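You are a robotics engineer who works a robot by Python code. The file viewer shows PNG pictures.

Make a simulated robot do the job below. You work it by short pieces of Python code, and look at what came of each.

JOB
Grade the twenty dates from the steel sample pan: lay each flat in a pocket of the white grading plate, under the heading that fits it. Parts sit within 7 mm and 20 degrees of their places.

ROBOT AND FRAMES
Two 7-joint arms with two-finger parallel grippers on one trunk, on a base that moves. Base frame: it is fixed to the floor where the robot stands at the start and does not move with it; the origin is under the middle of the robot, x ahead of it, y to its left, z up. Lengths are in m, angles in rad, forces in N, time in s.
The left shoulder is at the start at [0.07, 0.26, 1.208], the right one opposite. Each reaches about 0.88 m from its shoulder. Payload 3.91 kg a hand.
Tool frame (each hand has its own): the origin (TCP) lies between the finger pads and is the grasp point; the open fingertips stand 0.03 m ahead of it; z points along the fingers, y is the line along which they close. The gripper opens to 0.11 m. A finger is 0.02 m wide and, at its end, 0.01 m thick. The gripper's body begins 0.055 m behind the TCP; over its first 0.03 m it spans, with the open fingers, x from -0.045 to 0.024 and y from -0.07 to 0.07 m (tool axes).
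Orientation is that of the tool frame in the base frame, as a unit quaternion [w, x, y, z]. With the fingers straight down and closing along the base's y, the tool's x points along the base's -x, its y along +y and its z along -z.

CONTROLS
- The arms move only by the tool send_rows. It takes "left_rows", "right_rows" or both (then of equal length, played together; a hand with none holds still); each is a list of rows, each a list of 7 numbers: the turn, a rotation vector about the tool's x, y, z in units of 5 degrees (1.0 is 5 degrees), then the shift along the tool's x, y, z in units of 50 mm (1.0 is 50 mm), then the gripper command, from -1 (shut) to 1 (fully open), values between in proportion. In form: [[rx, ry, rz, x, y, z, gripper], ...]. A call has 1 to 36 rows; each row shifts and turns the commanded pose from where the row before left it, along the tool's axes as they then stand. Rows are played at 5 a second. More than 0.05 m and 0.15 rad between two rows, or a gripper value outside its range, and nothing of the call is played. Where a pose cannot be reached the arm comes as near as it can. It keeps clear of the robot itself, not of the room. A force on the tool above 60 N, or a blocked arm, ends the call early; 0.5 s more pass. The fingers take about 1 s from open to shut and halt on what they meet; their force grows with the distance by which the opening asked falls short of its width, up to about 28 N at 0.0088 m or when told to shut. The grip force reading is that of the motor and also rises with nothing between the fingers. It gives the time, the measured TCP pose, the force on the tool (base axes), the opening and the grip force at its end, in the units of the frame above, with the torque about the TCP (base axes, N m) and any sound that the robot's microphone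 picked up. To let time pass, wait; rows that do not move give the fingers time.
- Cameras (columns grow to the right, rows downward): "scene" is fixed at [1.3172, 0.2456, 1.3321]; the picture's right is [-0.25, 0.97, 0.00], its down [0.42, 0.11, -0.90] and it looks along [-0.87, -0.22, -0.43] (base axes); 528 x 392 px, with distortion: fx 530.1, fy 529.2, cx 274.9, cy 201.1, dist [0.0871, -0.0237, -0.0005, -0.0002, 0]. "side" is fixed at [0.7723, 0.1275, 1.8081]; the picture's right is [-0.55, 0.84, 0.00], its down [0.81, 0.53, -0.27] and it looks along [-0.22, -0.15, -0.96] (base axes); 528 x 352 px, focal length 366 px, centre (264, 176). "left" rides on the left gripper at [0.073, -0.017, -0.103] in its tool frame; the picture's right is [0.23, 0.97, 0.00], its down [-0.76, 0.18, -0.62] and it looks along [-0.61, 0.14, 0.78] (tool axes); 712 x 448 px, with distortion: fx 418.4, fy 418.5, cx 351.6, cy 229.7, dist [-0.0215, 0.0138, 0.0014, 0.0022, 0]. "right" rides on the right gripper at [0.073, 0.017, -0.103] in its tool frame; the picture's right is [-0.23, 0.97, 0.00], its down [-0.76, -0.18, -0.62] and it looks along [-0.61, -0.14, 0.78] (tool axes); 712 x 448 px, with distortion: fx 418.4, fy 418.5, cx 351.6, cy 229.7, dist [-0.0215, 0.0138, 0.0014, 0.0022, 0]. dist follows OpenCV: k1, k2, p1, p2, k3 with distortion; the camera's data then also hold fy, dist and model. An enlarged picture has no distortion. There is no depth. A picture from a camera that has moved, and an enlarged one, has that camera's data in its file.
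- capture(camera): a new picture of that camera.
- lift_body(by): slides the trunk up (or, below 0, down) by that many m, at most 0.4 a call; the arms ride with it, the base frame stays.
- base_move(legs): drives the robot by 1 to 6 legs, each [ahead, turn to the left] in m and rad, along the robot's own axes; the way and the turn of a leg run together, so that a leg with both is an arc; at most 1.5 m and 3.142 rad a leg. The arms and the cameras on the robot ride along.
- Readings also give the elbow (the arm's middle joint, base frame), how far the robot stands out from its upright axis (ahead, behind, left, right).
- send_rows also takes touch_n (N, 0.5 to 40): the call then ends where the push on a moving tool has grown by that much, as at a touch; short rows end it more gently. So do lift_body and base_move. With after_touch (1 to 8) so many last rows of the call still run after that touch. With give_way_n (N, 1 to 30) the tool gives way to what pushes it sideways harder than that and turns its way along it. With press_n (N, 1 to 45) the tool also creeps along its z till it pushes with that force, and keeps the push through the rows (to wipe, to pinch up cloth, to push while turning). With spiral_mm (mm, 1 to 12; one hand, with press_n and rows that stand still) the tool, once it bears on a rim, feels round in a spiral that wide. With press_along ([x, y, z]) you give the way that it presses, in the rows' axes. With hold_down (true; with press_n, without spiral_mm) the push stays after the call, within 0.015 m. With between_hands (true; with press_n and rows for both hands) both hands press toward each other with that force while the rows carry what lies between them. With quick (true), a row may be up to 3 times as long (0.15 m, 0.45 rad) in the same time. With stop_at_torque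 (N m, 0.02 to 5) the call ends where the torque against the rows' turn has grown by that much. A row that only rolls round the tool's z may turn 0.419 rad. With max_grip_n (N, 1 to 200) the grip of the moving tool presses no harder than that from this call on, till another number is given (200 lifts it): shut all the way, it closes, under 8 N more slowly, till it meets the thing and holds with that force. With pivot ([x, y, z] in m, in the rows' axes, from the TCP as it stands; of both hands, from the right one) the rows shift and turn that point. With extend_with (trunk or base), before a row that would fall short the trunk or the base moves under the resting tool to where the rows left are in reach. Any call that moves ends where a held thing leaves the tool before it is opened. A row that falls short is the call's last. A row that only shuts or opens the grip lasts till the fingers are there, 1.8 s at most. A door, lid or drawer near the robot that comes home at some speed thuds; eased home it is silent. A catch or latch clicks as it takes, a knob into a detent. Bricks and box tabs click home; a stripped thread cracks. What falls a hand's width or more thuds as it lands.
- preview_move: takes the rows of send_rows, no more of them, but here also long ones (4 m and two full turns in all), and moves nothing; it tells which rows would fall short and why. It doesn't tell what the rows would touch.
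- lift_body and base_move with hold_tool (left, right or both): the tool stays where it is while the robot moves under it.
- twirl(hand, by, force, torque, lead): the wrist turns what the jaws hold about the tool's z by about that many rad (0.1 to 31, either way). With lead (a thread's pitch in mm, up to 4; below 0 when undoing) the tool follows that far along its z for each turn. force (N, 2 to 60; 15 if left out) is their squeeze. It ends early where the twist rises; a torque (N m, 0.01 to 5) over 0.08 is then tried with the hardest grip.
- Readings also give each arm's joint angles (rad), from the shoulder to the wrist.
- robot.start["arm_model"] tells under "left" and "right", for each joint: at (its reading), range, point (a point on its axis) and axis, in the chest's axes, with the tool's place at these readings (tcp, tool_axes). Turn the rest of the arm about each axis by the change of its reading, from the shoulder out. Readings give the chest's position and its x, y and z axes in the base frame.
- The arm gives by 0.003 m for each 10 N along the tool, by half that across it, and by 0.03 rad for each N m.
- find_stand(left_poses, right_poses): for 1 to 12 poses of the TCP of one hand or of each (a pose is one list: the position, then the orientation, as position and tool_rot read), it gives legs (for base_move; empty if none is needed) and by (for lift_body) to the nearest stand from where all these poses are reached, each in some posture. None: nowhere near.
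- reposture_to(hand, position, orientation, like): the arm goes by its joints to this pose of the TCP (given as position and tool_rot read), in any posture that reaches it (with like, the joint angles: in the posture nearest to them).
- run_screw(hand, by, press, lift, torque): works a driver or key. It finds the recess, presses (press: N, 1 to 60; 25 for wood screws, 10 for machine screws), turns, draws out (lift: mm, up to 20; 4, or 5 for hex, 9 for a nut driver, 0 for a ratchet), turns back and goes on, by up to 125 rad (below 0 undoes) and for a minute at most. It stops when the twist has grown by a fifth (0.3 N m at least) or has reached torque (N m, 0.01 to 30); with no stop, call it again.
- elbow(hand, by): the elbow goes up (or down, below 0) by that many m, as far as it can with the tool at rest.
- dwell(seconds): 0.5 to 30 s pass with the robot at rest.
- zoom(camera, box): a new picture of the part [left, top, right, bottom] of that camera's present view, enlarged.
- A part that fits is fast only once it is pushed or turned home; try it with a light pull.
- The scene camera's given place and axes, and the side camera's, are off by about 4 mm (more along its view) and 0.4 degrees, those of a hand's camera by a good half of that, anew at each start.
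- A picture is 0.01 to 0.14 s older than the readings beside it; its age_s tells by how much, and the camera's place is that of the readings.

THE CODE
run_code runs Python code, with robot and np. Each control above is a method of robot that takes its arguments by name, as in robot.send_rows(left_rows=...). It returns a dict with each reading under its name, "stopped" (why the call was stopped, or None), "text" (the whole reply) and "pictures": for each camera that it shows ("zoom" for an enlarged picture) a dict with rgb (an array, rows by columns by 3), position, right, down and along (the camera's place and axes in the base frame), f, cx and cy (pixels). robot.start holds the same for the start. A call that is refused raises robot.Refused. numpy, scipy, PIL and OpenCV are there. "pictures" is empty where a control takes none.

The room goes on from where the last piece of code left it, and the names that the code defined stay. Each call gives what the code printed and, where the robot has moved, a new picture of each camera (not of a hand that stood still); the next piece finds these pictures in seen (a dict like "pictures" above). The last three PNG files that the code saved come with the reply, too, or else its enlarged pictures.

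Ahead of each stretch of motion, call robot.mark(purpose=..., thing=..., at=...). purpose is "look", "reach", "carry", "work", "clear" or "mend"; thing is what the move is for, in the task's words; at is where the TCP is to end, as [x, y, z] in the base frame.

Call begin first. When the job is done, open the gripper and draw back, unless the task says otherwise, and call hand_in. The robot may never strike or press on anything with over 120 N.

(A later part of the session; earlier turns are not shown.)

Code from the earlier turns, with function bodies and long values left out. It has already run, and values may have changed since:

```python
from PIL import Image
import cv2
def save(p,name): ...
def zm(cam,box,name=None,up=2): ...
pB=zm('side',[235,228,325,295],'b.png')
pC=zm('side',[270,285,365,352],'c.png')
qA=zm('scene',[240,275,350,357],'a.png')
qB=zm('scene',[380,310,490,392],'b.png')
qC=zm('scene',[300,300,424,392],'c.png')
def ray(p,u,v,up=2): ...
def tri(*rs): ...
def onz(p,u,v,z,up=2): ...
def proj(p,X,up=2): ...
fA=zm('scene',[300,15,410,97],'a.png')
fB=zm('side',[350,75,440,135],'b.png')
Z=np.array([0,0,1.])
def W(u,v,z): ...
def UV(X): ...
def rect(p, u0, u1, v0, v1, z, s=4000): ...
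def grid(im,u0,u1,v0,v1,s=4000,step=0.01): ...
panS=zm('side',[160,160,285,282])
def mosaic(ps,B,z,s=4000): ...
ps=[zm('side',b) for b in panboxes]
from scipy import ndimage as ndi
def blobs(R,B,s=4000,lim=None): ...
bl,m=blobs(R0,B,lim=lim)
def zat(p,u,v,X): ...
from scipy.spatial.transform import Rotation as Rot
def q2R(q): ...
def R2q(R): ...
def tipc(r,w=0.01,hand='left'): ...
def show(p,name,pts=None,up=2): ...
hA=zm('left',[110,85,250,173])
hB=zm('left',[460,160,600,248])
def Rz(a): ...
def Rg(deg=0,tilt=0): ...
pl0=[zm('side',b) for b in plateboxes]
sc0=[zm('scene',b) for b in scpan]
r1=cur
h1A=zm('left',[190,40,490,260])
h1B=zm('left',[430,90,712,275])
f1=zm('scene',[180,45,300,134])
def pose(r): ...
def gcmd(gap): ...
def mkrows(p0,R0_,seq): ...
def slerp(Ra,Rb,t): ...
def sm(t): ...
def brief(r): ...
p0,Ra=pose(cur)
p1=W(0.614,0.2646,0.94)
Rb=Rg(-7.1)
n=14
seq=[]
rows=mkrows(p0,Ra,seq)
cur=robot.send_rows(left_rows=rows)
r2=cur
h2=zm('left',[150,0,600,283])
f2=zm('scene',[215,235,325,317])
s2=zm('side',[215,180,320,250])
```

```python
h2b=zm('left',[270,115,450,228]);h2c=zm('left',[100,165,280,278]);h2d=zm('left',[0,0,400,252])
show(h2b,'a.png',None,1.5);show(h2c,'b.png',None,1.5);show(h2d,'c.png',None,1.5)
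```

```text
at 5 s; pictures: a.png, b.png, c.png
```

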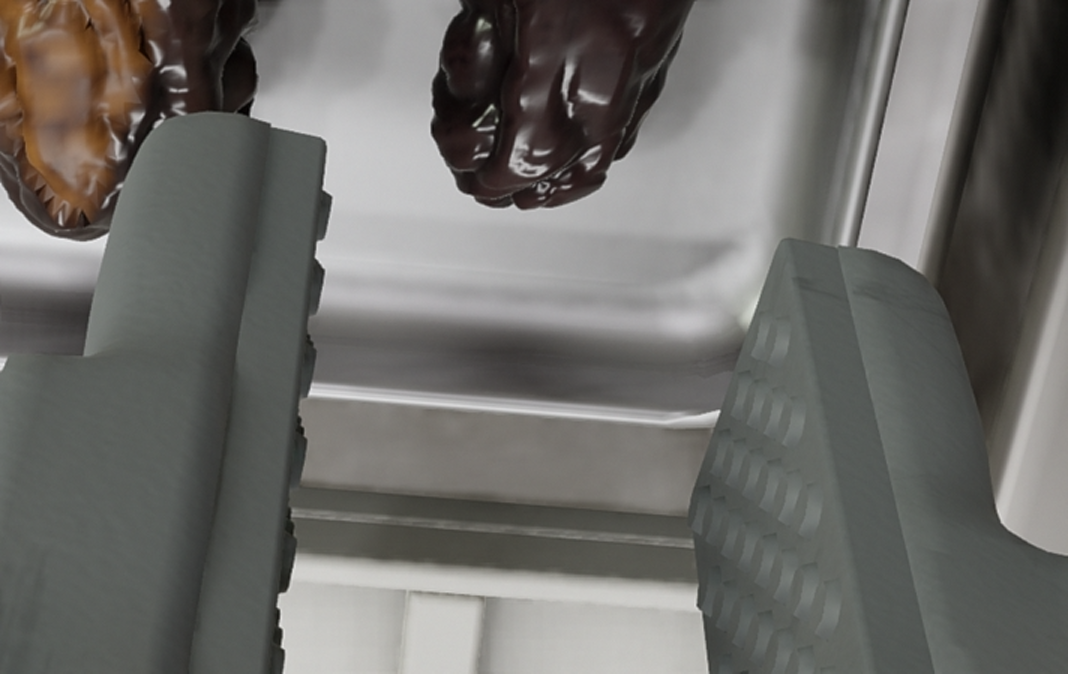

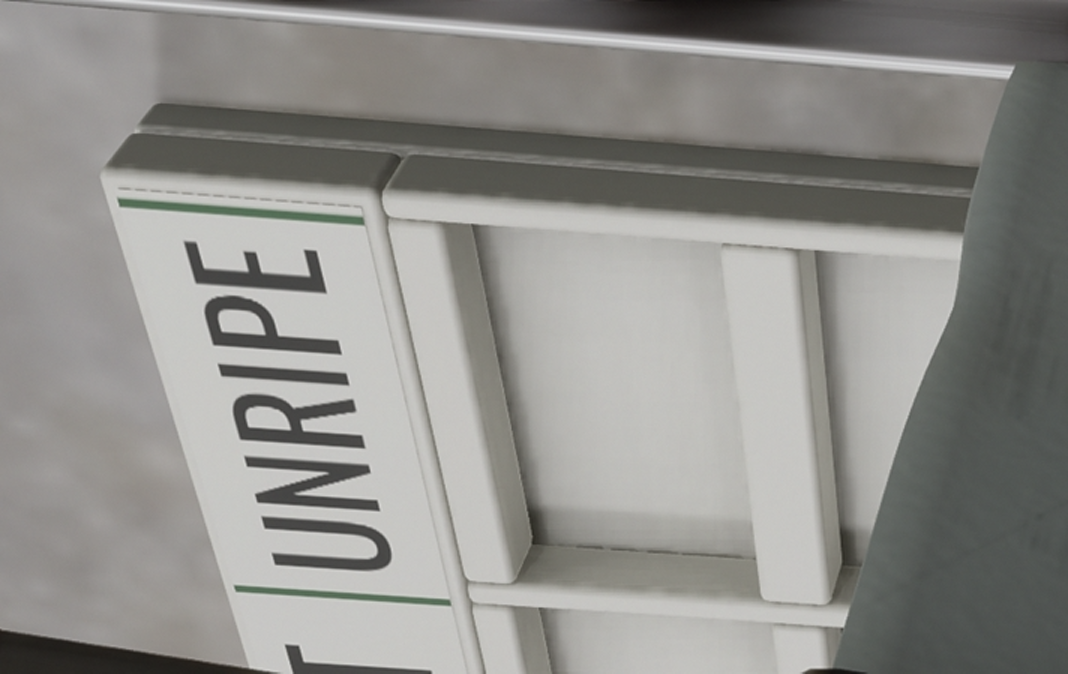

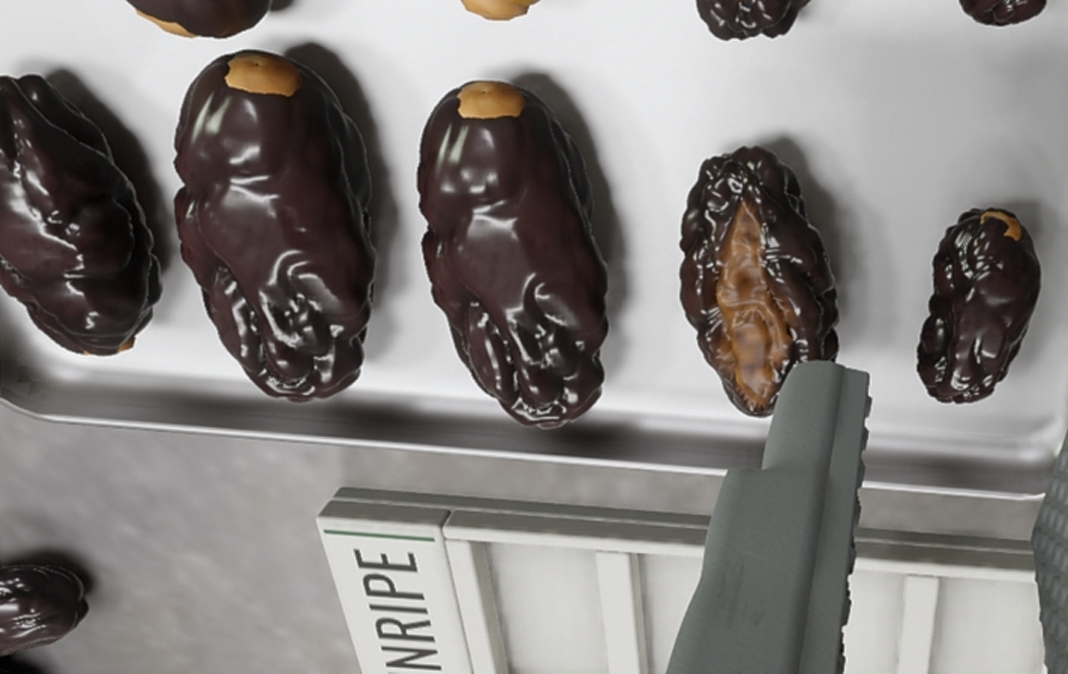

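```python
from scipy.optimize import least_squares
def segc(p,u,v,up):
    f=p['rgb'].astype(float);m=(f[...,2]<88)|((f[...,0]-f[...,2])>45)
    m=ndi.binary_fill_holes(ndi.binary_closing(m,iterations=1));m=ndi.binary_opening(m,iterations=3)
    lab,n=ndi.label(m);y,x=np.nonzero(lab==lab[int(v/up),int(u/up)]);return (x.mean()+.5)*up,(y.mean()+.5)*up
poses_=[robot.start,r1,r2]
obs=[] # (cam,pic,poseidx,name,u,v,up)
def add(cam,p,k,up,**pts):
    for n,(u,v) in pts.items(): obs.append((cam,p,k,n,u,v,up))
add('side',pB,0,2,g0a=(127,489),g0b=(195,431),g1a=(249,648),g1b=(316,589),n0=(600,88),n1=(727,241),n2=(866,410),n3=(977,545),e0=(198,422),e1=(321,580))
add('side',pC,0,2,n4=(720,116),n5=(892,323),e4=(312,479),e3=(175,301),e2=(64,160),e5=(485,697),g3a=(99,365),g3b=(166,306),g4b=(302,483),g2b=(57,166))
add('scene',qA,0,2,g0a=(125,613),g0b=(208,532),g1a=(414,740),g1b=(491,653),n0=(646,90),n1=(910,185),e0=(210,524),e1=(496,645))
add('scene',qB,0,2,n4=(470,177),n5=(898,329),e4=(146,738))
add('scene',qC,0,2,n2=(571,53),n3=(797,133),e3=(476,598),e2=(229,493),g3a=(405,691),g3b=(465,603),g4b=(787,741),g2b=(220,498))
add('hand',h2c,2,1.5,g0a=(118,202),g0b=(363,220),g1a=(235,588),g1b=(450,602),e0=(383,203),e1=(469,593))
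add('hand',h1B,1,1.5,g0a=(72,508),g0b=(96,457),g1a=(211,538),g1b=(237,487),n0=(280,53),n1=(452,94),n2=(630,137),n3=(765,171),n4=(926,210),e4=(647,561),e5=(808,590))
# dates (centroids)
def sidepx(i): return tuple(proj(panS,W(bl[i,0]/1000,bl[i,1]/1000,0.874)))
for i,(u,v) in {16:(232,113),17:(440,155),18:(628,198),19:(820,243),14:(225,225),15:(427,271),12:(596,312),13:(779,350),11:(214,338),9:(401,373),10:(574,414)}.items():
    add('hand',h1A,1,1.5,**{'D%d'%i:(u,v)});add('side',panS,0,2,**{'D%d'%i:sidepx(i)})
add('hand',h2d,2,1.5,D19=(979,306),D13=(758,279))
add('scene',f2,2,2,D19=(502,450),D18=(197,336),D13=(370,551))
add('scene',sc0[1],0,1,D17=(371,147),D11=(91,195),D14=(168,151),D15=(308,206),D9=(227,252),D16=(240,97))
# fingers
add('hand',hA,0,1.5,Fpm=(671,207),Fmm=(670,595));add('hand',hB,0,1.5,Fpp=(409,145),Fmp=(233,462))
add('hand',h2b,2,1.5,Fpm=(326,139),Fpp=(782,238),Fmp=(688,520))
add('scene',fA,0,2,Fmm=(214,675),Fpm=(232,652),Fmp=(813,716));add('scene',f1,1,2,Fmm=(238,565),Fpm=(303,541),Fmp=(766,666))
add('scene',f2,2,2,Fmp=(593,186),Fpp=(499,145),Fmm=(477,257));add('side',fB,0,2,Fmp=(544,628))
def camR(p):
    M=np.stack([p['right'],p['down'],p['along']],1);u_,_,v_=np.linalg.svd(M);return u_@v_
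for p,r in((hA,robot.start),(h1B,r1),(h2b,r2)):
    P,R=pose(r);print(R.T@(p['position']-P),Rot.from_matrix(R.T@camR(p)).as_rotvec())
P,R=pose(r2);HC0=(R.T@(h2b['position']-P),R.T@camR(h2b))
def rv(x): return Rot.from_rotvec(x).as_matrix()
def setcam(p,o,M):
    q=dict(p);q['position']=o;q['right'],q['down'],q['along']=M.T;return q
def solveBA():
    global names
    names=sorted({o[3] for o in obs if o[3][0]!='F'});NP=len(poses_)
    X0=np.array([tri(*[ray(o[1],o[4],o[5],o[6]) for o in obs if o[3]==n])[0] for n in names])
    def unpack(x): return x[0:6],x[6:12],x[12:18],x[18:21],x[21:21+6*NP].reshape(NP,6),x[21+6*NP:].reshape(-1,3)
    cR=[camR(o[1]) for o in obs];PP=[pose(r) for r in poses_]
    def res(x,verbose=False):
        sc,sd,hc,fg,dp,X=unpack(x);out=[]
        T=[(PP[k][0]+dp[k,:3],rv(dp[k,3:])@PP[k][1]) for k in range(NP)];Rs,Rd,Rh=rv(sc[3:]),rv(sd[3:]),rv(hc[3:])
        for (cam,p,k,n,u,v,up),M in zip(obs,cR):
            P,R=T[k]
            if cam=='scene': q=setcam(p,p['position']+sc[:3],Rs@M)
            elif cam=='side': q=setcam(p,p['position']+sd[:3],Rd@M)
            else: q=setcam(p,P+R@(HC0[0]+hc[:3]),R@Rh@HC0[1])
            if n[0]=='F': Xw=P+R@np.array([(1 if n[1]=='p' else -1)*(0.01+fg[0]),(1 if n[2]=='p' else -1)*(poses_[k]['left_finger_gap']/2+fg[1]),0.03+fg[2]])
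            else: Xw=X[names.index(n)]
            e=(proj(q,Xw,up)-[u,v]);mm=e/up/p['f']*np.linalg.norm(Xw-q['position'])*1000
            sg=0.5 if n[0]=='D' else (0.15 if cam=='hand' and (n[0]=='F' or k!=1) else 0.3)
            if verbose and np.abs(mm/sg).max()>1.3: print(cam,k,n,np.round(mm,2))
            out+=list(mm/sg)
        out+=list(sc[:3]/.005)+list(sc[3:]/.007)+list(sd[:3]/.005)+list(sd[3:]/.007)+list(hc[:3]/.003)+list(hc[3:]/.004)+list(fg/[.001,.001,.001])+list(dp[:,:3].ravel()/.0006)+list(dp[:,3:].ravel()/.002)
        return np.array(out)
    x0=np.r_[np.zeros(21+6*NP),X0.ravel()]
    s=least_squares(res,x0,x_scale=1e-3);res(s.x,True);print('cost',s.cost,len(s.fun)-len(x0))
    sd_=np.sqrt(np.diag(np.linalg.inv(s.jac.T@s.jac)))
    return unpack(s.x),unpack(sd_)
(SC,SD,HC,FG,DP,XX),sig=solveBA()
print(SC,SD,HC,FG,DP,sep='\n');print('sig',sig[2],sig[5][0])
for n,x in zip(names,XX): print(n,np.round(UV(x)*1000,1))
```

```text
[ 0.0717 -0.0156 -0.1034] [-0.5682 -0.45    1.2869]
[ 0.0708 -0.0171 -0.1039] [-0.5666 -0.4506  1.2873]
[ 0.0724 -0.0187 -0.1031] [-0.5694 -0.4519  1.2845]
hand 1 g0a [-0.32  0.47]
hand 1 g1a [-0.16 -0.4 ]
hand 1 g1b [ 0.43 -0.46]
hand 2 D13 [0.31 1.19]
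hand 0 Fmp [-0.03  0.27]
hand 2 Fmp [ 0.05 -0.75]
scene 0 Fmp [ 0.08 -0.48]
scene 1 Fpm [ 0.51 -0.28]
scene 2 Fmm [0.41 0.23]
cost 62.25722959152248 119
[ 0.0023 -0.0028 -0.0022  0.0016 -0.0019  0.0041]
[ 0.0012  0.0034 -0.0028 -0.004   0.0044  0.0013]
[ 0.001  -0.0004  0.0032  0.0012  0.0054  0.0014]
[-0.0002  0.0006 -0.0005]
[[-0.0009  0.001  -0.0008 -0.0011  0.0004 -0.0001]
 [ 0.0011 -0.0016  0.      0.0002  0.0003  0.0014]
 [-0.0002  0.0006  0.0008  0.0009  0.0006 -0.0013]]
sig [0.0003 0.0003 0.001  0.0016 0.0022 0.0012] [0.0007 0.0006 0.0016]
D10 [684.9 203.1 865. ]
D11 [684.7  85.9 864.8]
D12 [648.  201.2 864. ]
D13 [647.2 261.1 863.4]
D14 [647.8  85.6 862.2]
D15 [647.7 147.6 861.9]
D16 [611.7  86.2 866.1]
D17 [610.5 145.2 864.4]
D18 [610.7 201.6 862.3]
D19 [610.5 262.  861.7]
D9 [684.3 145.3 863.5]
e0 [708.6 317.3 862.1]
e1 [708.5 364.  862.2]
e2 [708.4 415.2 861.8]
e3 [708.1 454.9 861.6]
e4 [708.3 504.  861.8]
e5 [707.5 562.9 860.8]
g0a [731.1 318.7 862.9]
g0b [710.4 318.6 862.8]
g1a [731.1 365.1 862.8]
g1b [710.5 364.8 862.8]
g2b [710.5 415.  862.5]
g3a [730.5 454.5 862.2]
g3b [710.4 454.4 862.2]
g4b [710.5 502.8 862.1]
n0 [583.2 316.7 861.9]
n1 [582.9 363.8 861.6]
n2 [582.7 414.7 861.4]
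n3 [582.7 454.6 861.5]
n4 [582.7 503.5 861.3]
n5 [582.5 562.3 861.3]
at 5 s; pictures: none, as the robot has not moved
```

```python
obs=[o for o in obs if not(o[0]=='hand' and o[2]==2 and o[3] in('Fmp','D13'))]
(SC,SD,HC,FG,DP,XX),sig=solveBA();print(SC,SD,HC,FG,DP,sep='\n')
print({n:list(np.round(UV(x)*1000,1).tolist()) for n,x in zip(names,XX)})
def cs(p): return setcam(p,p['position']+SC[:3],rv(SC[3:])@camR(p))
def cd(p): return setcam(p,p['position']+SD[:3],rv(SD[3:])@camR(p))
def ch(p,P,R): return setcam(p,P+R@(HC0[0]+HC[:3]),R@rv(HC[3:])@HC0[1])
def truep(k): P,R=pose(poses_[k]);return P+DP[k,:3],rv(DP[k,3:])@R
print('true r2',UV(truep(2)[0]))
B=(0.56,0.80,0.03,0.32)
R0=mosaic([cd(p) for p in ps],B,0.864);Image.fromarray(grid(R0,*B)).save('a.png')
B2=(0.56,0.745,0.31,0.575)
P0=mosaic([cd(p) for p in pl0],B2,0.862);Image.fromarray(grid(P0,*B2)).save('b.png')
# lines along v: intersect two rays in the (u,z) plane
def uz(*rs):
    A=np.zeros((2,2));b=np.zeros(2)
    for o,d in rs:
        o=UV(o)[[0,2]];d=UV(d)[[0,2]];d/=np.linalg.norm(d);M=np.eye(2)-np.outer(d,d);A+=M;b+=M@o
    return np.round(np.linalg.solve(A,b)*1000,1)
H2=ch(h2,*truep(2));H2b=ch(h2b,*truep(2))
print('table rim edge',uz(ray(H2,762,160,1.5),ray(cs(f2),700,308)))
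print('pan rim outer top',uz(ray(H2b,880,130,1.5),ray(cs(f2),600,360)))
print('pan rim inner top',uz(ray(H2b,857,130,1.5),ray(cs(f2),600,370)))
```

```text
hand 1 g0a [-0.33  0.46]
hand 1 g1a [-0.17 -0.42]
hand 1 g1b [ 0.42 -0.49]
scene 0 Fmp [ 0.11 -0.46]
scene 1 Fpm [ 0.41 -0.23]
cost 40.617539227627475 115
[ 0.0021 -0.003  -0.002   0.002  -0.0021  0.004 ]
[ 0.0009  0.0031 -0.0028 -0.0036  0.0041  0.0011]
[ 0.0009 -0.0004  0.0031  0.0012  0.0055  0.0017]
[-0.0003  0.0006 -0.0005]
[[-0.0008  0.001  -0.0007 -0.0011  0.0004 -0.0002]
 [ 0.0011 -0.0016  0.      0.0004  0.0007  0.0015]
 [-0.0003  0.0006  0.0008  0.0006  0.0001 -0.0011]]
{'D10': [684.9, 203.2, 865.0], 'D11': [684.7, 86.0, 864.8], 'D12': [647.9, 201.3, 864.1], 'D13': [647.1, 261.6, 864.0], 'D14': [647.7, 85.7, 862.2], 'D15': [647.6, 147.7, 862.0], 'D16': [611.7, 86.3, 866.1], 'D17': [610.5, 145.3, 864.4], 'D18': [610.7, 201.7, 862.3], 'D19': [610.5, 262.1, 861.8], 'D9': [684.2, 145.3, 863.5], 'e0': [708.6, 317.3, 862.2], 'e1': [708.4, 364.1, 862.3], 'e2': [708.4, 415.2, 862.0], 'e3': [708.1, 455.0, 861.7], 'e4': [708.3, 504.0, 861.9], 'e5': [707.5, 562.9, 860.9], 'g0a': [731.1, 318.8, 863.0], 'g0b': [710.4, 318.7, 862.9], 'g1a': [731.1, 365.1, 862.9], 'g1b': [710.4, 364.8, 862.9], 'g2b': [710.5, 415.0, 862.6], 'g3a': [730.5, 454.5, 862.4], 'g3b': [710.4, 454.4, 862.4], 'g4b': [710.5, 502.9, 862.3], 'n0': [583.2, 316.8, 862.0], 'n1': [582.9, 363.9, 861.8], 'n2': [582.7, 414.8, 861.6], 'n3': [582.7, 454.6, 861.7], 'n4': [582.7, 503.6, 861.5], 'n5': [582.6, 562.4, 861.5]}
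true r2 [0.6152 0.2629 0.9408]
table rim edge [572.9 873.3]
pan rim outer top [585.9 866.4]
pan rim inner top [587.5 865.7]
at 5 s; pictures: a.png, b.png
```

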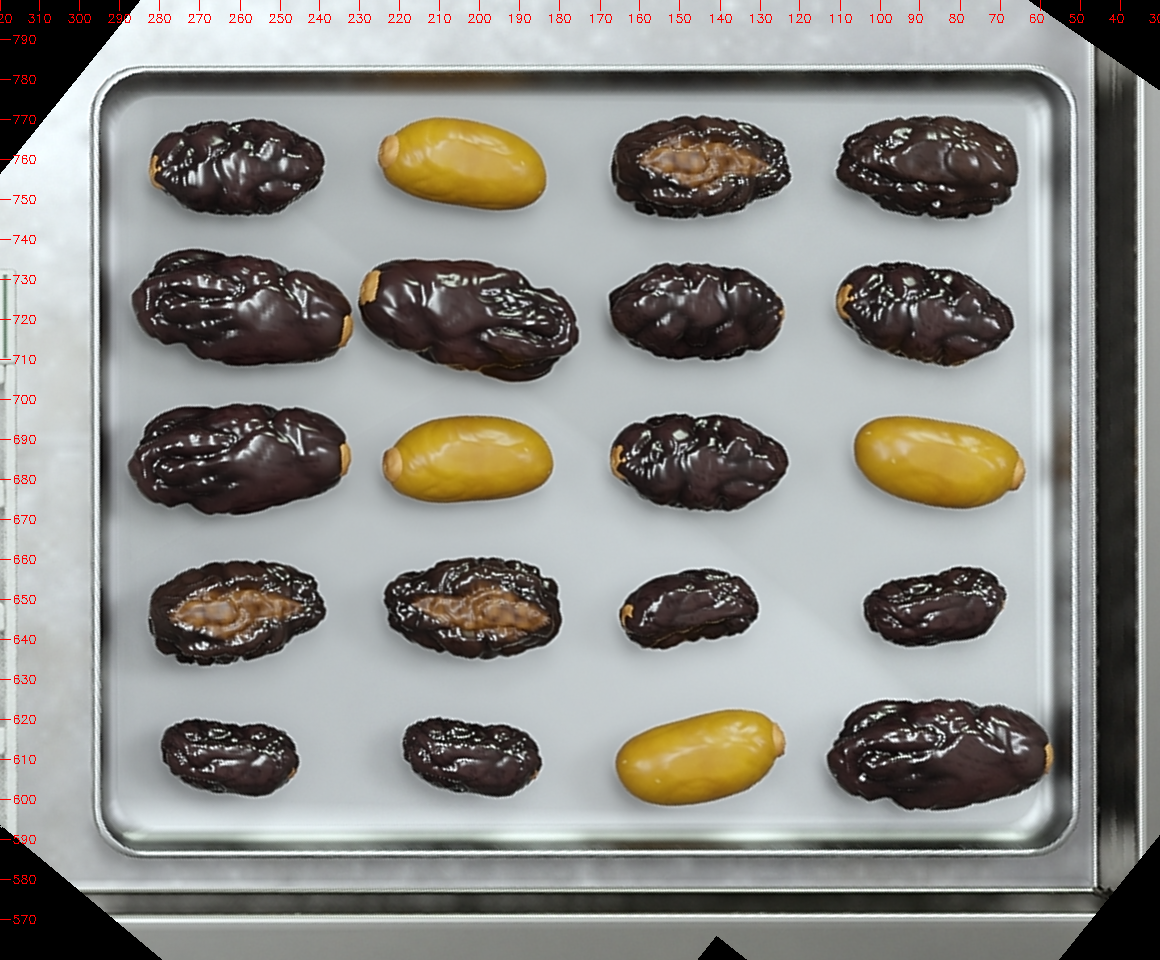

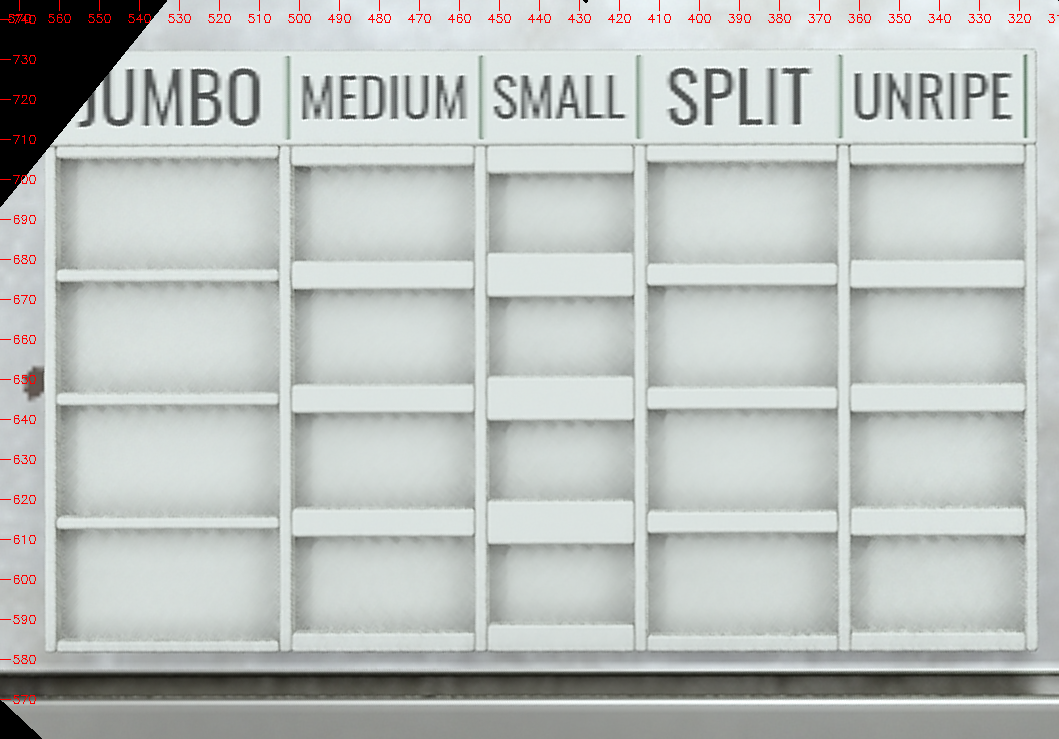

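```python
typ=dict(enumerate('S U S M J J M M J M U U S S s s J U s s'.split()))
ZC={'s':862.1,'M':863.6,'S':864.0,'U':864.6,'J':865.8};PANZ=853.7;FLOOR=855.2;RIB=862.0
PV={'U':340.6,'S':389.4,'s':434.7,'M':479.1,'J':533.0}
def pocket(t,k): return np.array([599.3+30.8*k-(PV[t]-435)*0.002,PV[t]])
lim=np.zeros(R0.shape[:2],bool);lim[int((0.8-0.774)*4000):int((0.8-0.594)*4000),int((0.32-0.289)*4000):int((0.32-0.056)*4000)]=True
def outline(R,B,c,lim=None):
    b,m=blobs(R,B,lim=lim);lab,n=ndi.label(m);l=lab[int((B[1]*1000-c[0])*4),int((B[3]*1000-c[1])*4)]
    if l==0: return None
    y,x=np.nonzero(lab==l);return np.stack([B[1]*1000-(y+.5)/4,B[3]*1000-(x+.5)/4],1)
def axes(deg): a=np.radians(deg);return np.array([np.cos(a),np.sin(a)]),np.array([-np.sin(a),np.cos(a)])
def describe(P):
    c=P.mean(0);w,e=np.linalg.eigh(np.cov(P.T));a=e[:,1]*np.sign(e[1,1]);ang=np.degrees(np.arctan2(-a[0],a[1]))
    n,l=axes(ang);s=(P-c)@n;t=(P-c)@l
    cb=c+n*(s.max()+s.min())/2+l*(t.max()+t.min())/2
    mid=np.abs(t)<9.5
    return dict(c=c,cb=cb,ang=ang,L=np.ptp(t),Wd=np.ptp(s),Wm=np.ptp(s[mid]),off=(s[mid].max()+s[mid].min())/2,P=P)
D={}
for t in ZC:
    R_=mosaic([cd(p) for p in ps],B,ZC[t]/1000)
    for i in typ:
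        if typ[i]==t:
            d=describe(outline(R_,B,bl[i,:2]-[3,3],lim));d['t']=t;d['z']=ZC[t];D[i]=d
            das=np.arange(-15,15.1,1);ws=[np.ptp(d['P']@axes(d['ang']+a)[0]) for a in das]
            print(i,t,np.round(d['c'],1),np.round(d['cb']-d['c'],1),'ang %.1f L %.1f W %.1f Wmid %.1f off %.1f'%(d['ang'],d['L'],d['Wd'],d['Wm'],d['off']),'minw at',das[np.argmin(ws)],round(min(ws),1))
def cloud(d):
    n,l=axes(d['ang']);s=(d['P']-d['c'])@n;t=(d['P']-d['c'])@l;h=ZC[d['t']]-PANZ;out=[]
    for t0 in np.arange(t.min()+.3,t.max(),1.0):
        k=np.abs(t-t0)<.3
        if not k.any(): continue
        a=np.ptp(s[k])/2;m=(s[k].max()+s[k].min())/2;ph=np.linspace(0,2*np.pi,72,endpoint=False)
        q=d['c']+np.outer(m+a*np.cos(ph),n)+t0*l
        out.append(np.c_[q,d['z']+h*a/(d['Wd']/2)*np.sin(ph)])
    return np.vstack(out)
for d in D.values(): d['cl']=cloud(d)
```

```text
14 s [648.   85.5] [-0.   0.3] ang 8.8 L 35.2 W 18.3 Wmid 18.3 off -0.0 minw at 3.0 18.2
15 s [647.7 147.4] [0.2 0. ] ang 8.9 L 34.5 W 18.4 Wmid 18.4 off 0.2 minw at 3.0 18.0
18 s [610.6 201.7] [-0.1  0.1] ang -8.7 L 34.7 W 18.3 Wmid 18.3 off -0.1 minw at 2.0 18.1
19 s [610.6 262.3] [-0.1  0.2] ang -7.1 L 34.5 W 18.2 Wmid 18.2 off -0.1 minw at 2.0 17.9
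3 M [758.2 260.8] [-0.  -0.2] ang 0.2 L 43.0 W 24.0 Wmid 24.0 off -0.0 minw at 2.0 23.9
6 M [721.7  89.1] [-0.1 -0.3] ang -11.4 L 44.7 W 23.7 Wmid 23.7 off -0.0 minw at 0.0 23.7
7 M [722.  145.8] [0.  0.2] ang -2.0 L 43.1 W 24.1 Wmid 24.1 off 0.0 minw at 2.0 24.0
9 M [684.5 145.4] [-0.1 -0.2] ang -3.6 L 44.1 W 24.0 Wmid 24.0 off -0.0 minw at 2.0 23.9
0 S [758.2 145.6] [ 0.1 -0.6] ang 2.5 L 44.2 W 25.4 Wmid 25.4 off 0.1 minw at 2.0 25.4
2 S [758.3  87.4] [0.1 0.5] ang -3.7 L 44.7 W 25.5 Wmid 25.5 off 0.0 minw at -2.0 25.4
12 S [648.  201.2] [-0.1  0.6] ang -1.9 L 44.0 W 25.2 Wmid 25.2 off -0.1 minw at 2.0 25.0
13 S [647.1 261.7] [ 0.2 -0.6] ang 8.7 L 43.8 W 25.4 Wmid 25.4 off 0.1 minw at 1.0 25.4
1 U [758.7 204.2] [0.4 0. ] ang -9.5 L 42.0 W 21.5 Wmid 21.5 off 0.4 minw at 1.0 21.4
10 U [684.9 203.1] [0.4 0.1] ang 3.1 L 42.1 W 21.4 Wmid 21.4 off 0.4 minw at 1.0 21.3
11 U [684.5  86.2] [-0.3  0.4] ang -9.5 L 40.9 W 21.3 Wmid 21.3 off -0.4 minw at 0.0 21.3
17 U [610.5 145.5] [-0.4  0.2] ang 12.8 L 40.4 W 21.4 Wmid 21.4 off -0.3 minw at 1.0 21.3
4 J [722.5 259.6] [-0.4 -0.2] ang -8.8 L 55.4 W 27.6 Wmid 27.6 off -0.3 minw at -3.0 27.5
5 J [720.6 203.2] [ 0.3 -0.1] ang -12.9 L 55.5 W 27.7 Wmid 27.7 off 0.4 minw at -1.0 27.7
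8 J [685.5 260.6] [-0.4 -0.2] ang 2.7 L 55.2 W 27.5 Wmid 27.5 off -0.4 minw at -2.0 27.5
16 J [611.7  85.6] [-0.3 -0.9] ang 0.4 L 57.3 W 27.5 Wmid 27.5 off -0.3 minw at 0.0 27.5
at 5 s; pictures: none, as the robot has not moved
```

```python
TIP=0.0295
bel=list(truep(2));gapc=0.026;log=[]
def tcp(tip_uvz,R): return W(*(np.array(tip_uvz)/1000))-R[:,2]*TIP
def play(seq,**kw):
    global cur,gapc
    rows=mkrows(bel[0],bel[1],seq)
    cur=robot.send_rows(left_rows=rows,**kw)
    bel[0],bel[1],gapc=seq[-1][0],seq[-1][1],seq[-1][2]
    P,R=pose(cur)
    e=UV(P-bel[0])*1000;er=UV(np.degrees(Rot.from_matrix(R@bel[1].T).as_rotvec()))
    pc=cur['pictures'].get('left');ec=UV(pc['position']-R@np.array([0.073,-0.017,-0.103])-bel[0])*1000 if pc else np.zeros(3)
    log.append((UV(bel[0]),e,er,ec))
    print('t',cur['clock'],'tip',np.round(UV(bel[0]+bel[1][:,2]*TIP)*1000,1),'err',np.round(e,1),np.round(ec,1),np.round(er,2),'gap',cur['left_finger_gap'],'gf',cur['left_grip_force'],'F',cur['left_force'],'stop',cur['stopped'],[l for l in cur['text'].split('\n') if 'sound' in l.lower() or 'heard' in l.lower()])
    if cur['stopped']:
        bel[0],bel[1]=P,R;raise RuntimeError(cur['stopped'])
    return cur
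def fl(x): return [round(float(a),4) for a in x]
def tips(P,R,g):
    return np.array([P+R@np.array([sx*0.0097,sy*(g/2+0.0006),TIP]) for sy in(-1,1) for sx in(-1,1)])
R=Rg(-6);pg=tcp([610.9,262.4,859.8],R)
robot.mark(purpose='reach',thing='small date',at=fl(pg))
play([(tcp([612,262.5,901],R),R,0.0225),(tcp([610.9,262.4,887],R),R,0.0225),(tcp([610.9,262.4,874],R),R,0.0225),(tcp([610.9,262.4,865],R),R,0.0225),(pg,R,0.0225)],max_grip_n=5)
r3=cur
h3=zm('left',[220,50,500,226]);f3=zm('scene',[225,245,315,312])
show(ch(h3,*bel),'a.png',np.vstack([tips(*bel,cur['left_finger_gap']),W(*np.r_[D[19]['c'],D[19]['z']]/1000)]),1.5);show(cs(f3),'b.png',tips(*bel,cur['left_finger_gap']))
```

```text
t 6.9 tip [610.9 262.4 859.8] err [ 1.5 -0.  -1. ] [0. 0. 0.] [ 0.27 -0.22  0.17] gap 0.0223 gf 0.2 F [-0.3, -0.2, -0.2] stop None []
at 7 s; pictures: scene, left, side, a.png, b.png
```

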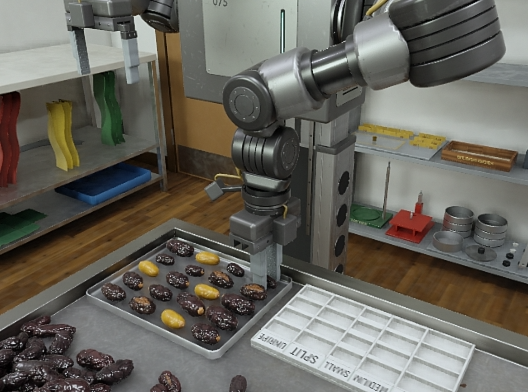

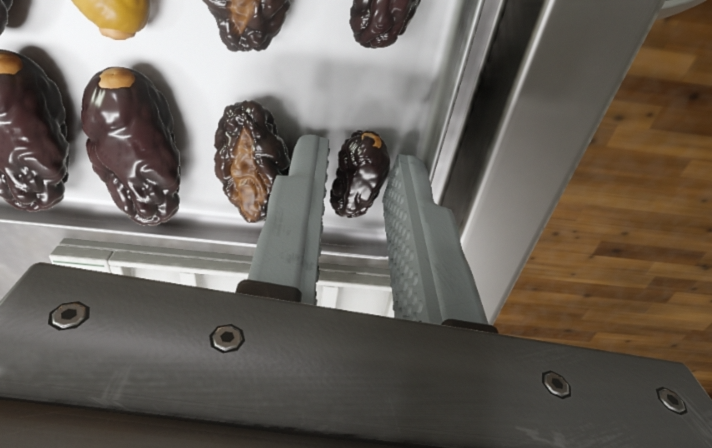

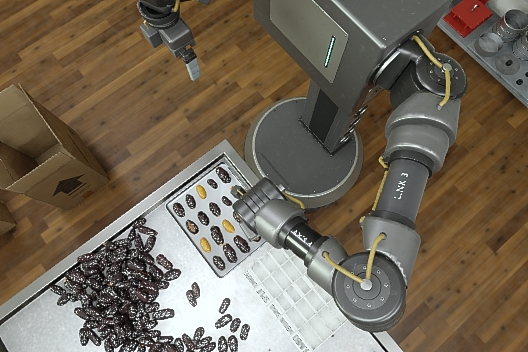

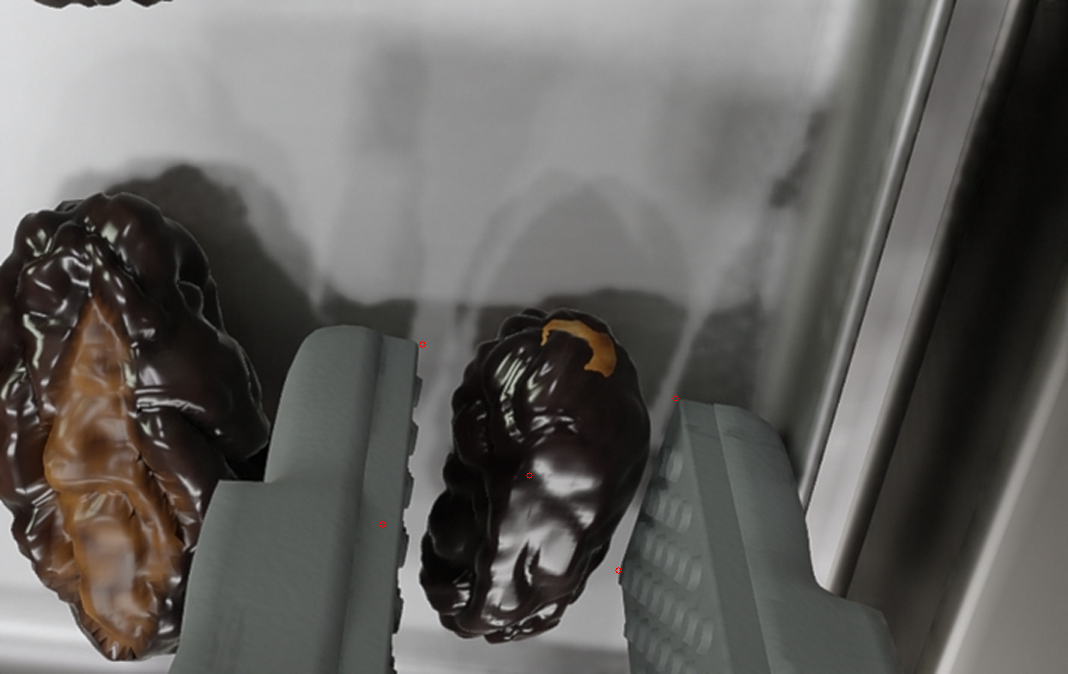

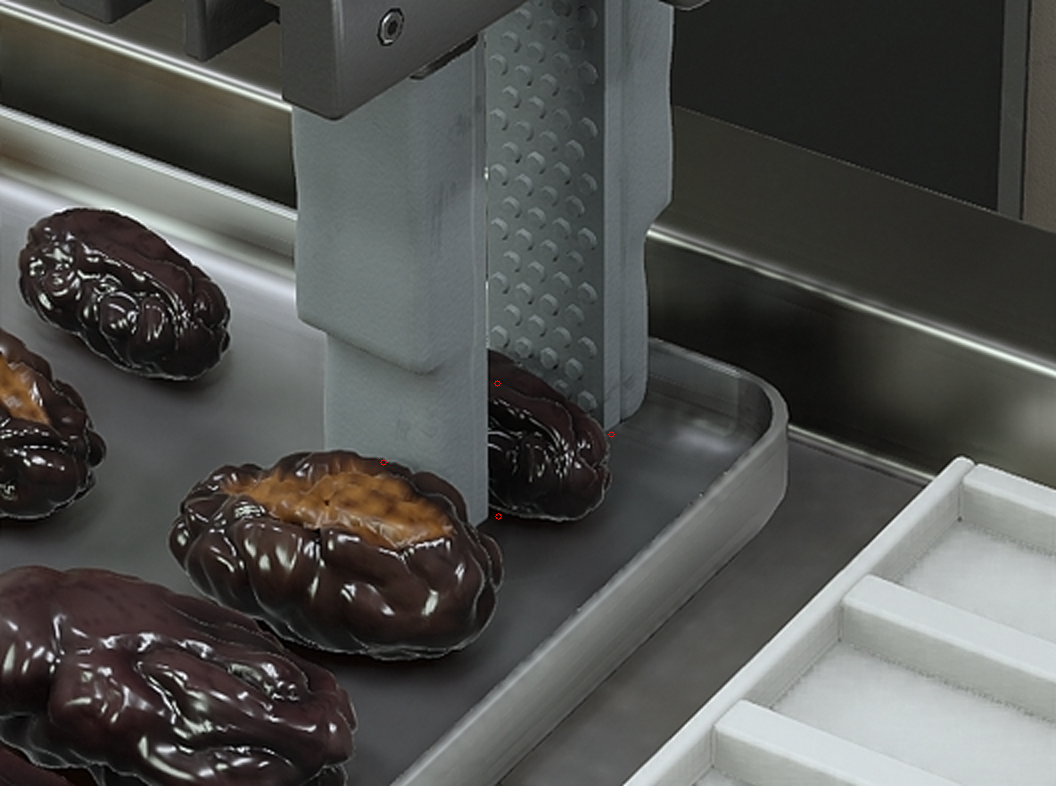

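```python
def arc(pA,RA,pB,RB,gA,gB,H=0.042,up=(0.006,0.019,0.032),down=(0.031,0.018,0.008,0.002,0.0),stop=0.0,vmax=0.043,dirA=None,dirB=None):
    dA=-RA[:,2] if dirA is None else dirA;dB=-RB[:,2] if dirB is None else dirB
    seq=[(pA+dA*h,RA,gA) for h in up]
    a=pA+dA*up[-1];b=pB+dB*down[0];L=np.linalg.norm(b-a)
    ang=np.linalg.norm(Rot.from_matrix(RA.T@RB).as_rotvec())
    n=max(4,int(np.ceil(1.5*L/vmax)),int(np.ceil(1.5*ang/0.12)))
    for i in range(1,n+1):
        t=i/n;s=sm(t)
        seq.append((a+(b-a)*s+Z*(H-0.03)*np.sin(np.pi*t)**0.7 if i<n else b,slerp(RA,RB,s),gB))
    seq+=[(pB+dB*h,RB,gB) for h in down[1:] if h>=stop]
    return seq
def grip(): return play([(bel[0],bel[1],0.0)],max_grip_n=5)
def pk_pts(t,k):
    c=pocket(t,k);hw={'U':12.1,'S':12.9,'s':10.3,'M':12.2,'J':14.2}[t];hl={'U':22.1,'S':24,'s':18.6,'M':23.1,'J':28.2}[t]
    return np.array([W((c[0]+a*hw)/1000,(c[1]+b*hl)/1000,RIB/1000) for a in(-1,1) for b in(-1,1)])
SCN=cs(robot.start['pictures']['scene']);SDN=cd(robot.start['pictures']['side'])
def look(pts=None,name='a.png'):
    global hz,fz
    tp=tips(*bel,cur['left_finger_gap']);P=tp if pts is None else np.vstack([tp,pts])
    hz=ch(zm('left',[220,40,500,260]),*bel)
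    x,y=proj(SCN,tp.mean(0),1);y=min(y,392-34)
    fz=cs(zm('scene',[int(x-45),int(y-33),int(x+45),int(y+34)]))
    ims=[]
    for p in (hz,fz):
        s=448/p['rgb'].shape[0];im=cv2.resize(p['rgb'],None,fx=s,fy=s,interpolation=cv2.INTER_CUBIC)[:448]
        for x,y in proj(p,P,s):
            if abs(x)<1e4 and abs(y)<1e4: cv2.circle(im,(int(round(x)),int(round(y))),2,(255,0,0),-1)
        ims.append(im)
    Image.fromarray(np.hstack([ims[0][:,60:-60],ims[1]])).save(name)
grip()
Rp=Rg(1);pp=tcp(np.r_[pocket('s',0),RIB+1.0],Rp)
robot.mark(purpose='carry',thing='small date',at=fl(pp))
play(arc(*bel,pp,Rp,0,0,stop=0.008))
look(pk_pts('s',0))
```

```text
t 7.9 tip [610.9 262.4 859.8] err [0.8 1.2 0.1] [0. 0. 0.] [ 0.27 -0.22  0.17] gap 0.0151 gf 4.3 F [-0.6, 0.1, -0.9] stop None []
t 10.7 tip [599.3 434.7 871. ] err [ 0.2  0.4 -1.4] [0. 0. 0.] [-0.13 -0.19  0.33] gap 0.0151 gf 4.3 F [0.1, 0.3, 0.0] stop None []
at 11 s; pictures: scene, left, side, a.png
```

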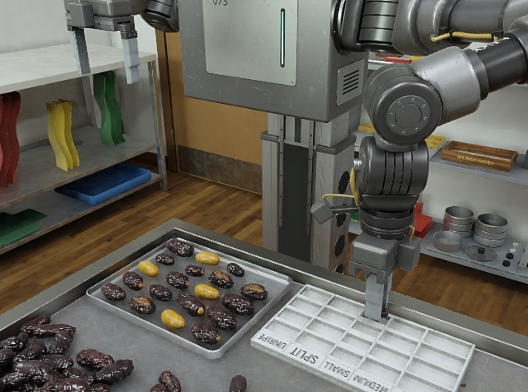

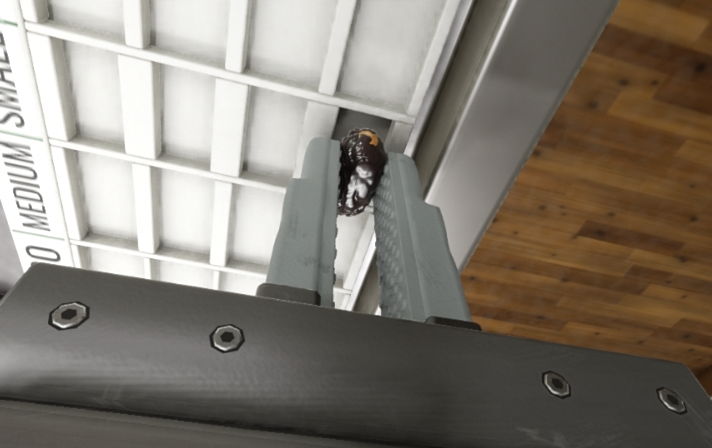

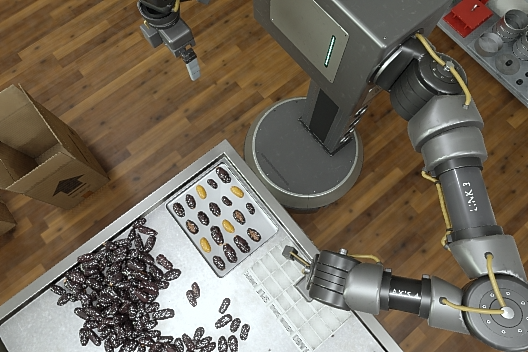

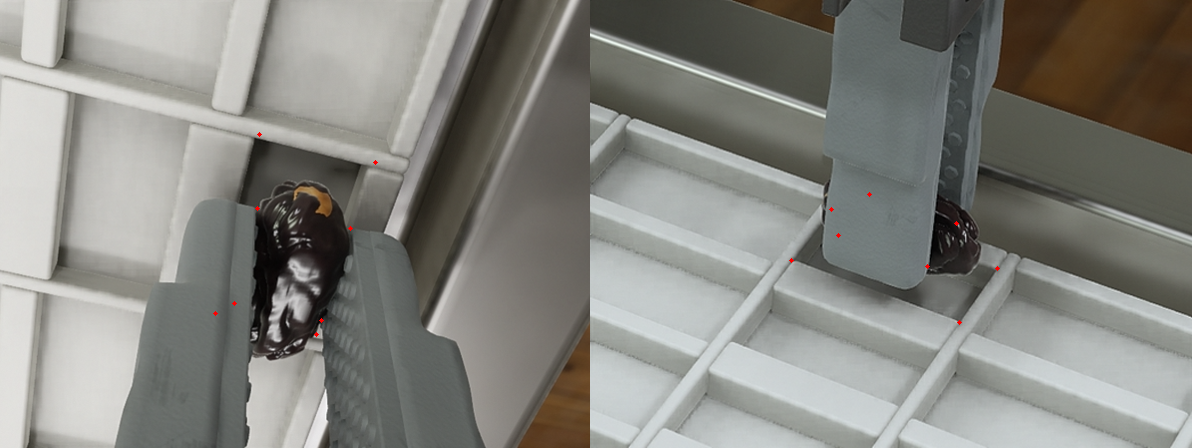

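```python
bel[0]=bel[0]+W(-0.0005,-0.0006,-0.0005)
pp=tcp(np.r_[pocket('s',0),RIB+0.8],Rp)
play([(pp+Z*0.002,Rp,0),(pp,Rp,0)])
robot.mark(purpose='clear',thing='small date',at=fl(pp))
play([(pp,Rp,0.0225)])
look(pk_pts('s',0),'a.png')
R=Rg(-7);pg=tcp([610.8,201.8,859.6],R)
robot.mark(purpose='reach',thing='small date',at=fl(pg))
play(arc(*bel,pg,R,0.0225,0.0225))
look(np.array([W(*np.r_[D[18]['c'],D[18]['z']]/1000)]),'b.png')
```

```text
t 11.4 tip [599.3 434.7 862.8] err [ 0.8  2.1 -0.2] [0. 0. 0.] [-0.13 -0.19  0.33] gap 0.0151 gf 4.2 F [0.2, 0.2, 0.1] stop None []
t 11.9 tip [599.3 434.7 862.8] err [ 0.9  2.1 -0.2] [0. 0. 0.] [-0.13 -0.19  0.33] gap 0.0219 gf 0.1 F [-0.1, -0.6, 0.1] stop None []
t 15.4 tip [610.8 201.8 859.6] err [3.5 2.3 0.1] [0. 0. 0.] [ 0.09 -0.07  0.5 ] gap 0.0221 gf 0.2 F [0.8, -0.6, 0.0] stop None []
at 15 s; pictures: scene, left, side, a.png, b.png
```

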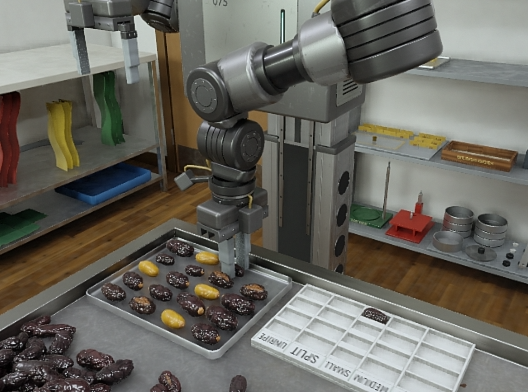

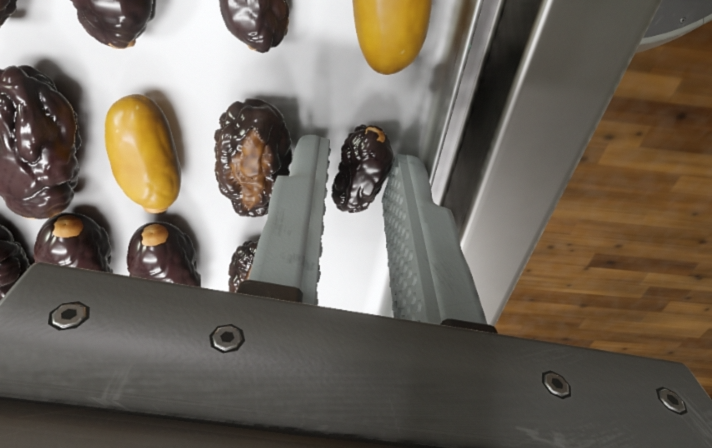

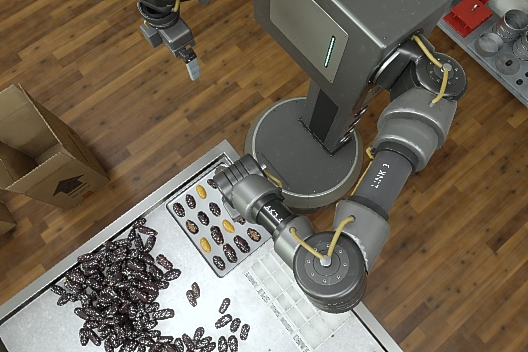

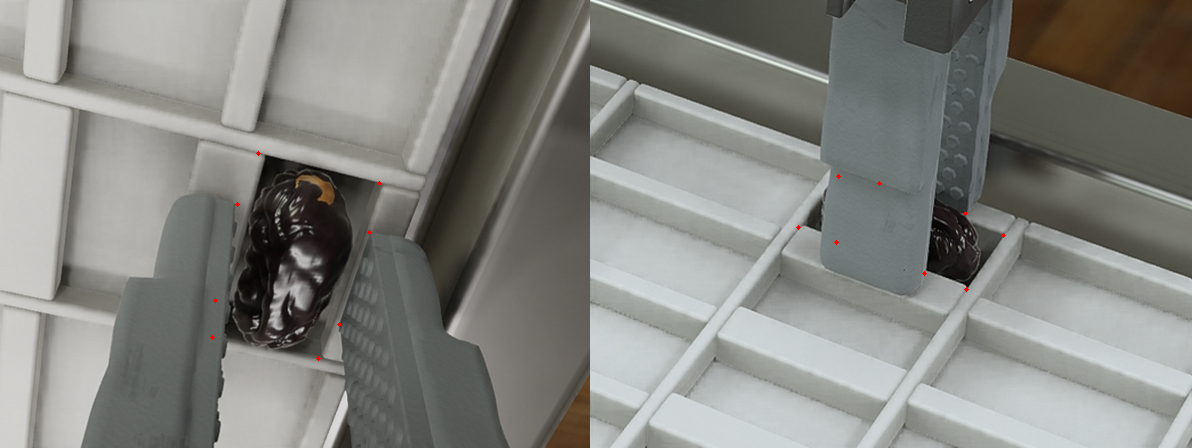

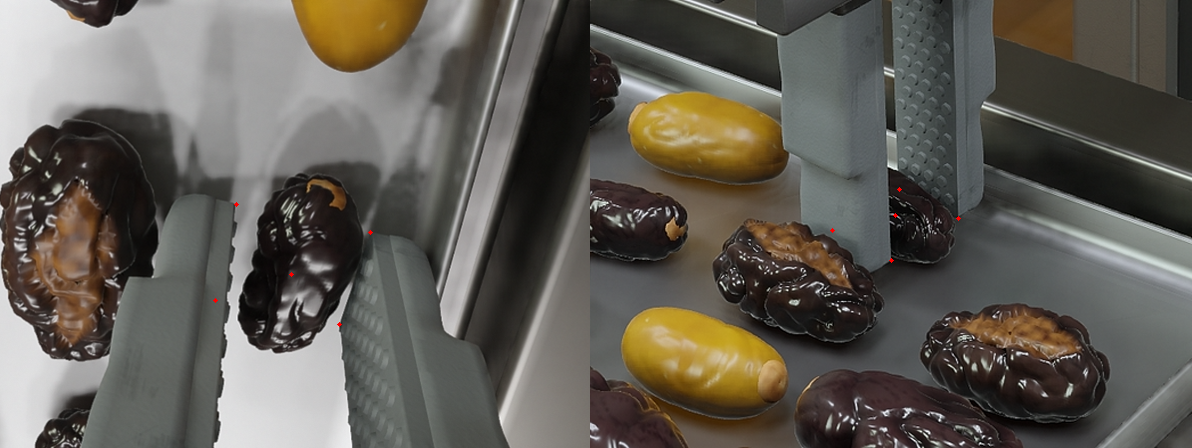

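```python
hz_pick2=hz;bel_pick2=[bel[0].copy(),bel[1].copy()]
x,y=proj(SCN,bel[0]+Z*0.02,1)
f4=cs(zm('scene',[int(x-60),int(y-45),int(x+60),int(y+44)]));show(f4,'a.png',tips(*bel,cur['left_finger_gap']))
h4=zm('left',[0,0,712,448]);P,R=pose(cur)
print(UV(h4['position']-R@np.array([0.0717,-0.0171,-0.1035])-bel[0])*1000, cur['left_joint angles'],cur['chest position'],cur['trunk travel left (down, up)'])
```

```text
[ 3.1763 -0.4684 -0.2977] [1.717, 0.414, -2.011, 2.117, -1.178, -0.079, -1.599] [0.1867, -0.0285, 1.2087] [-0.718, 0.222]
at 15 s; pictures: a.png
```

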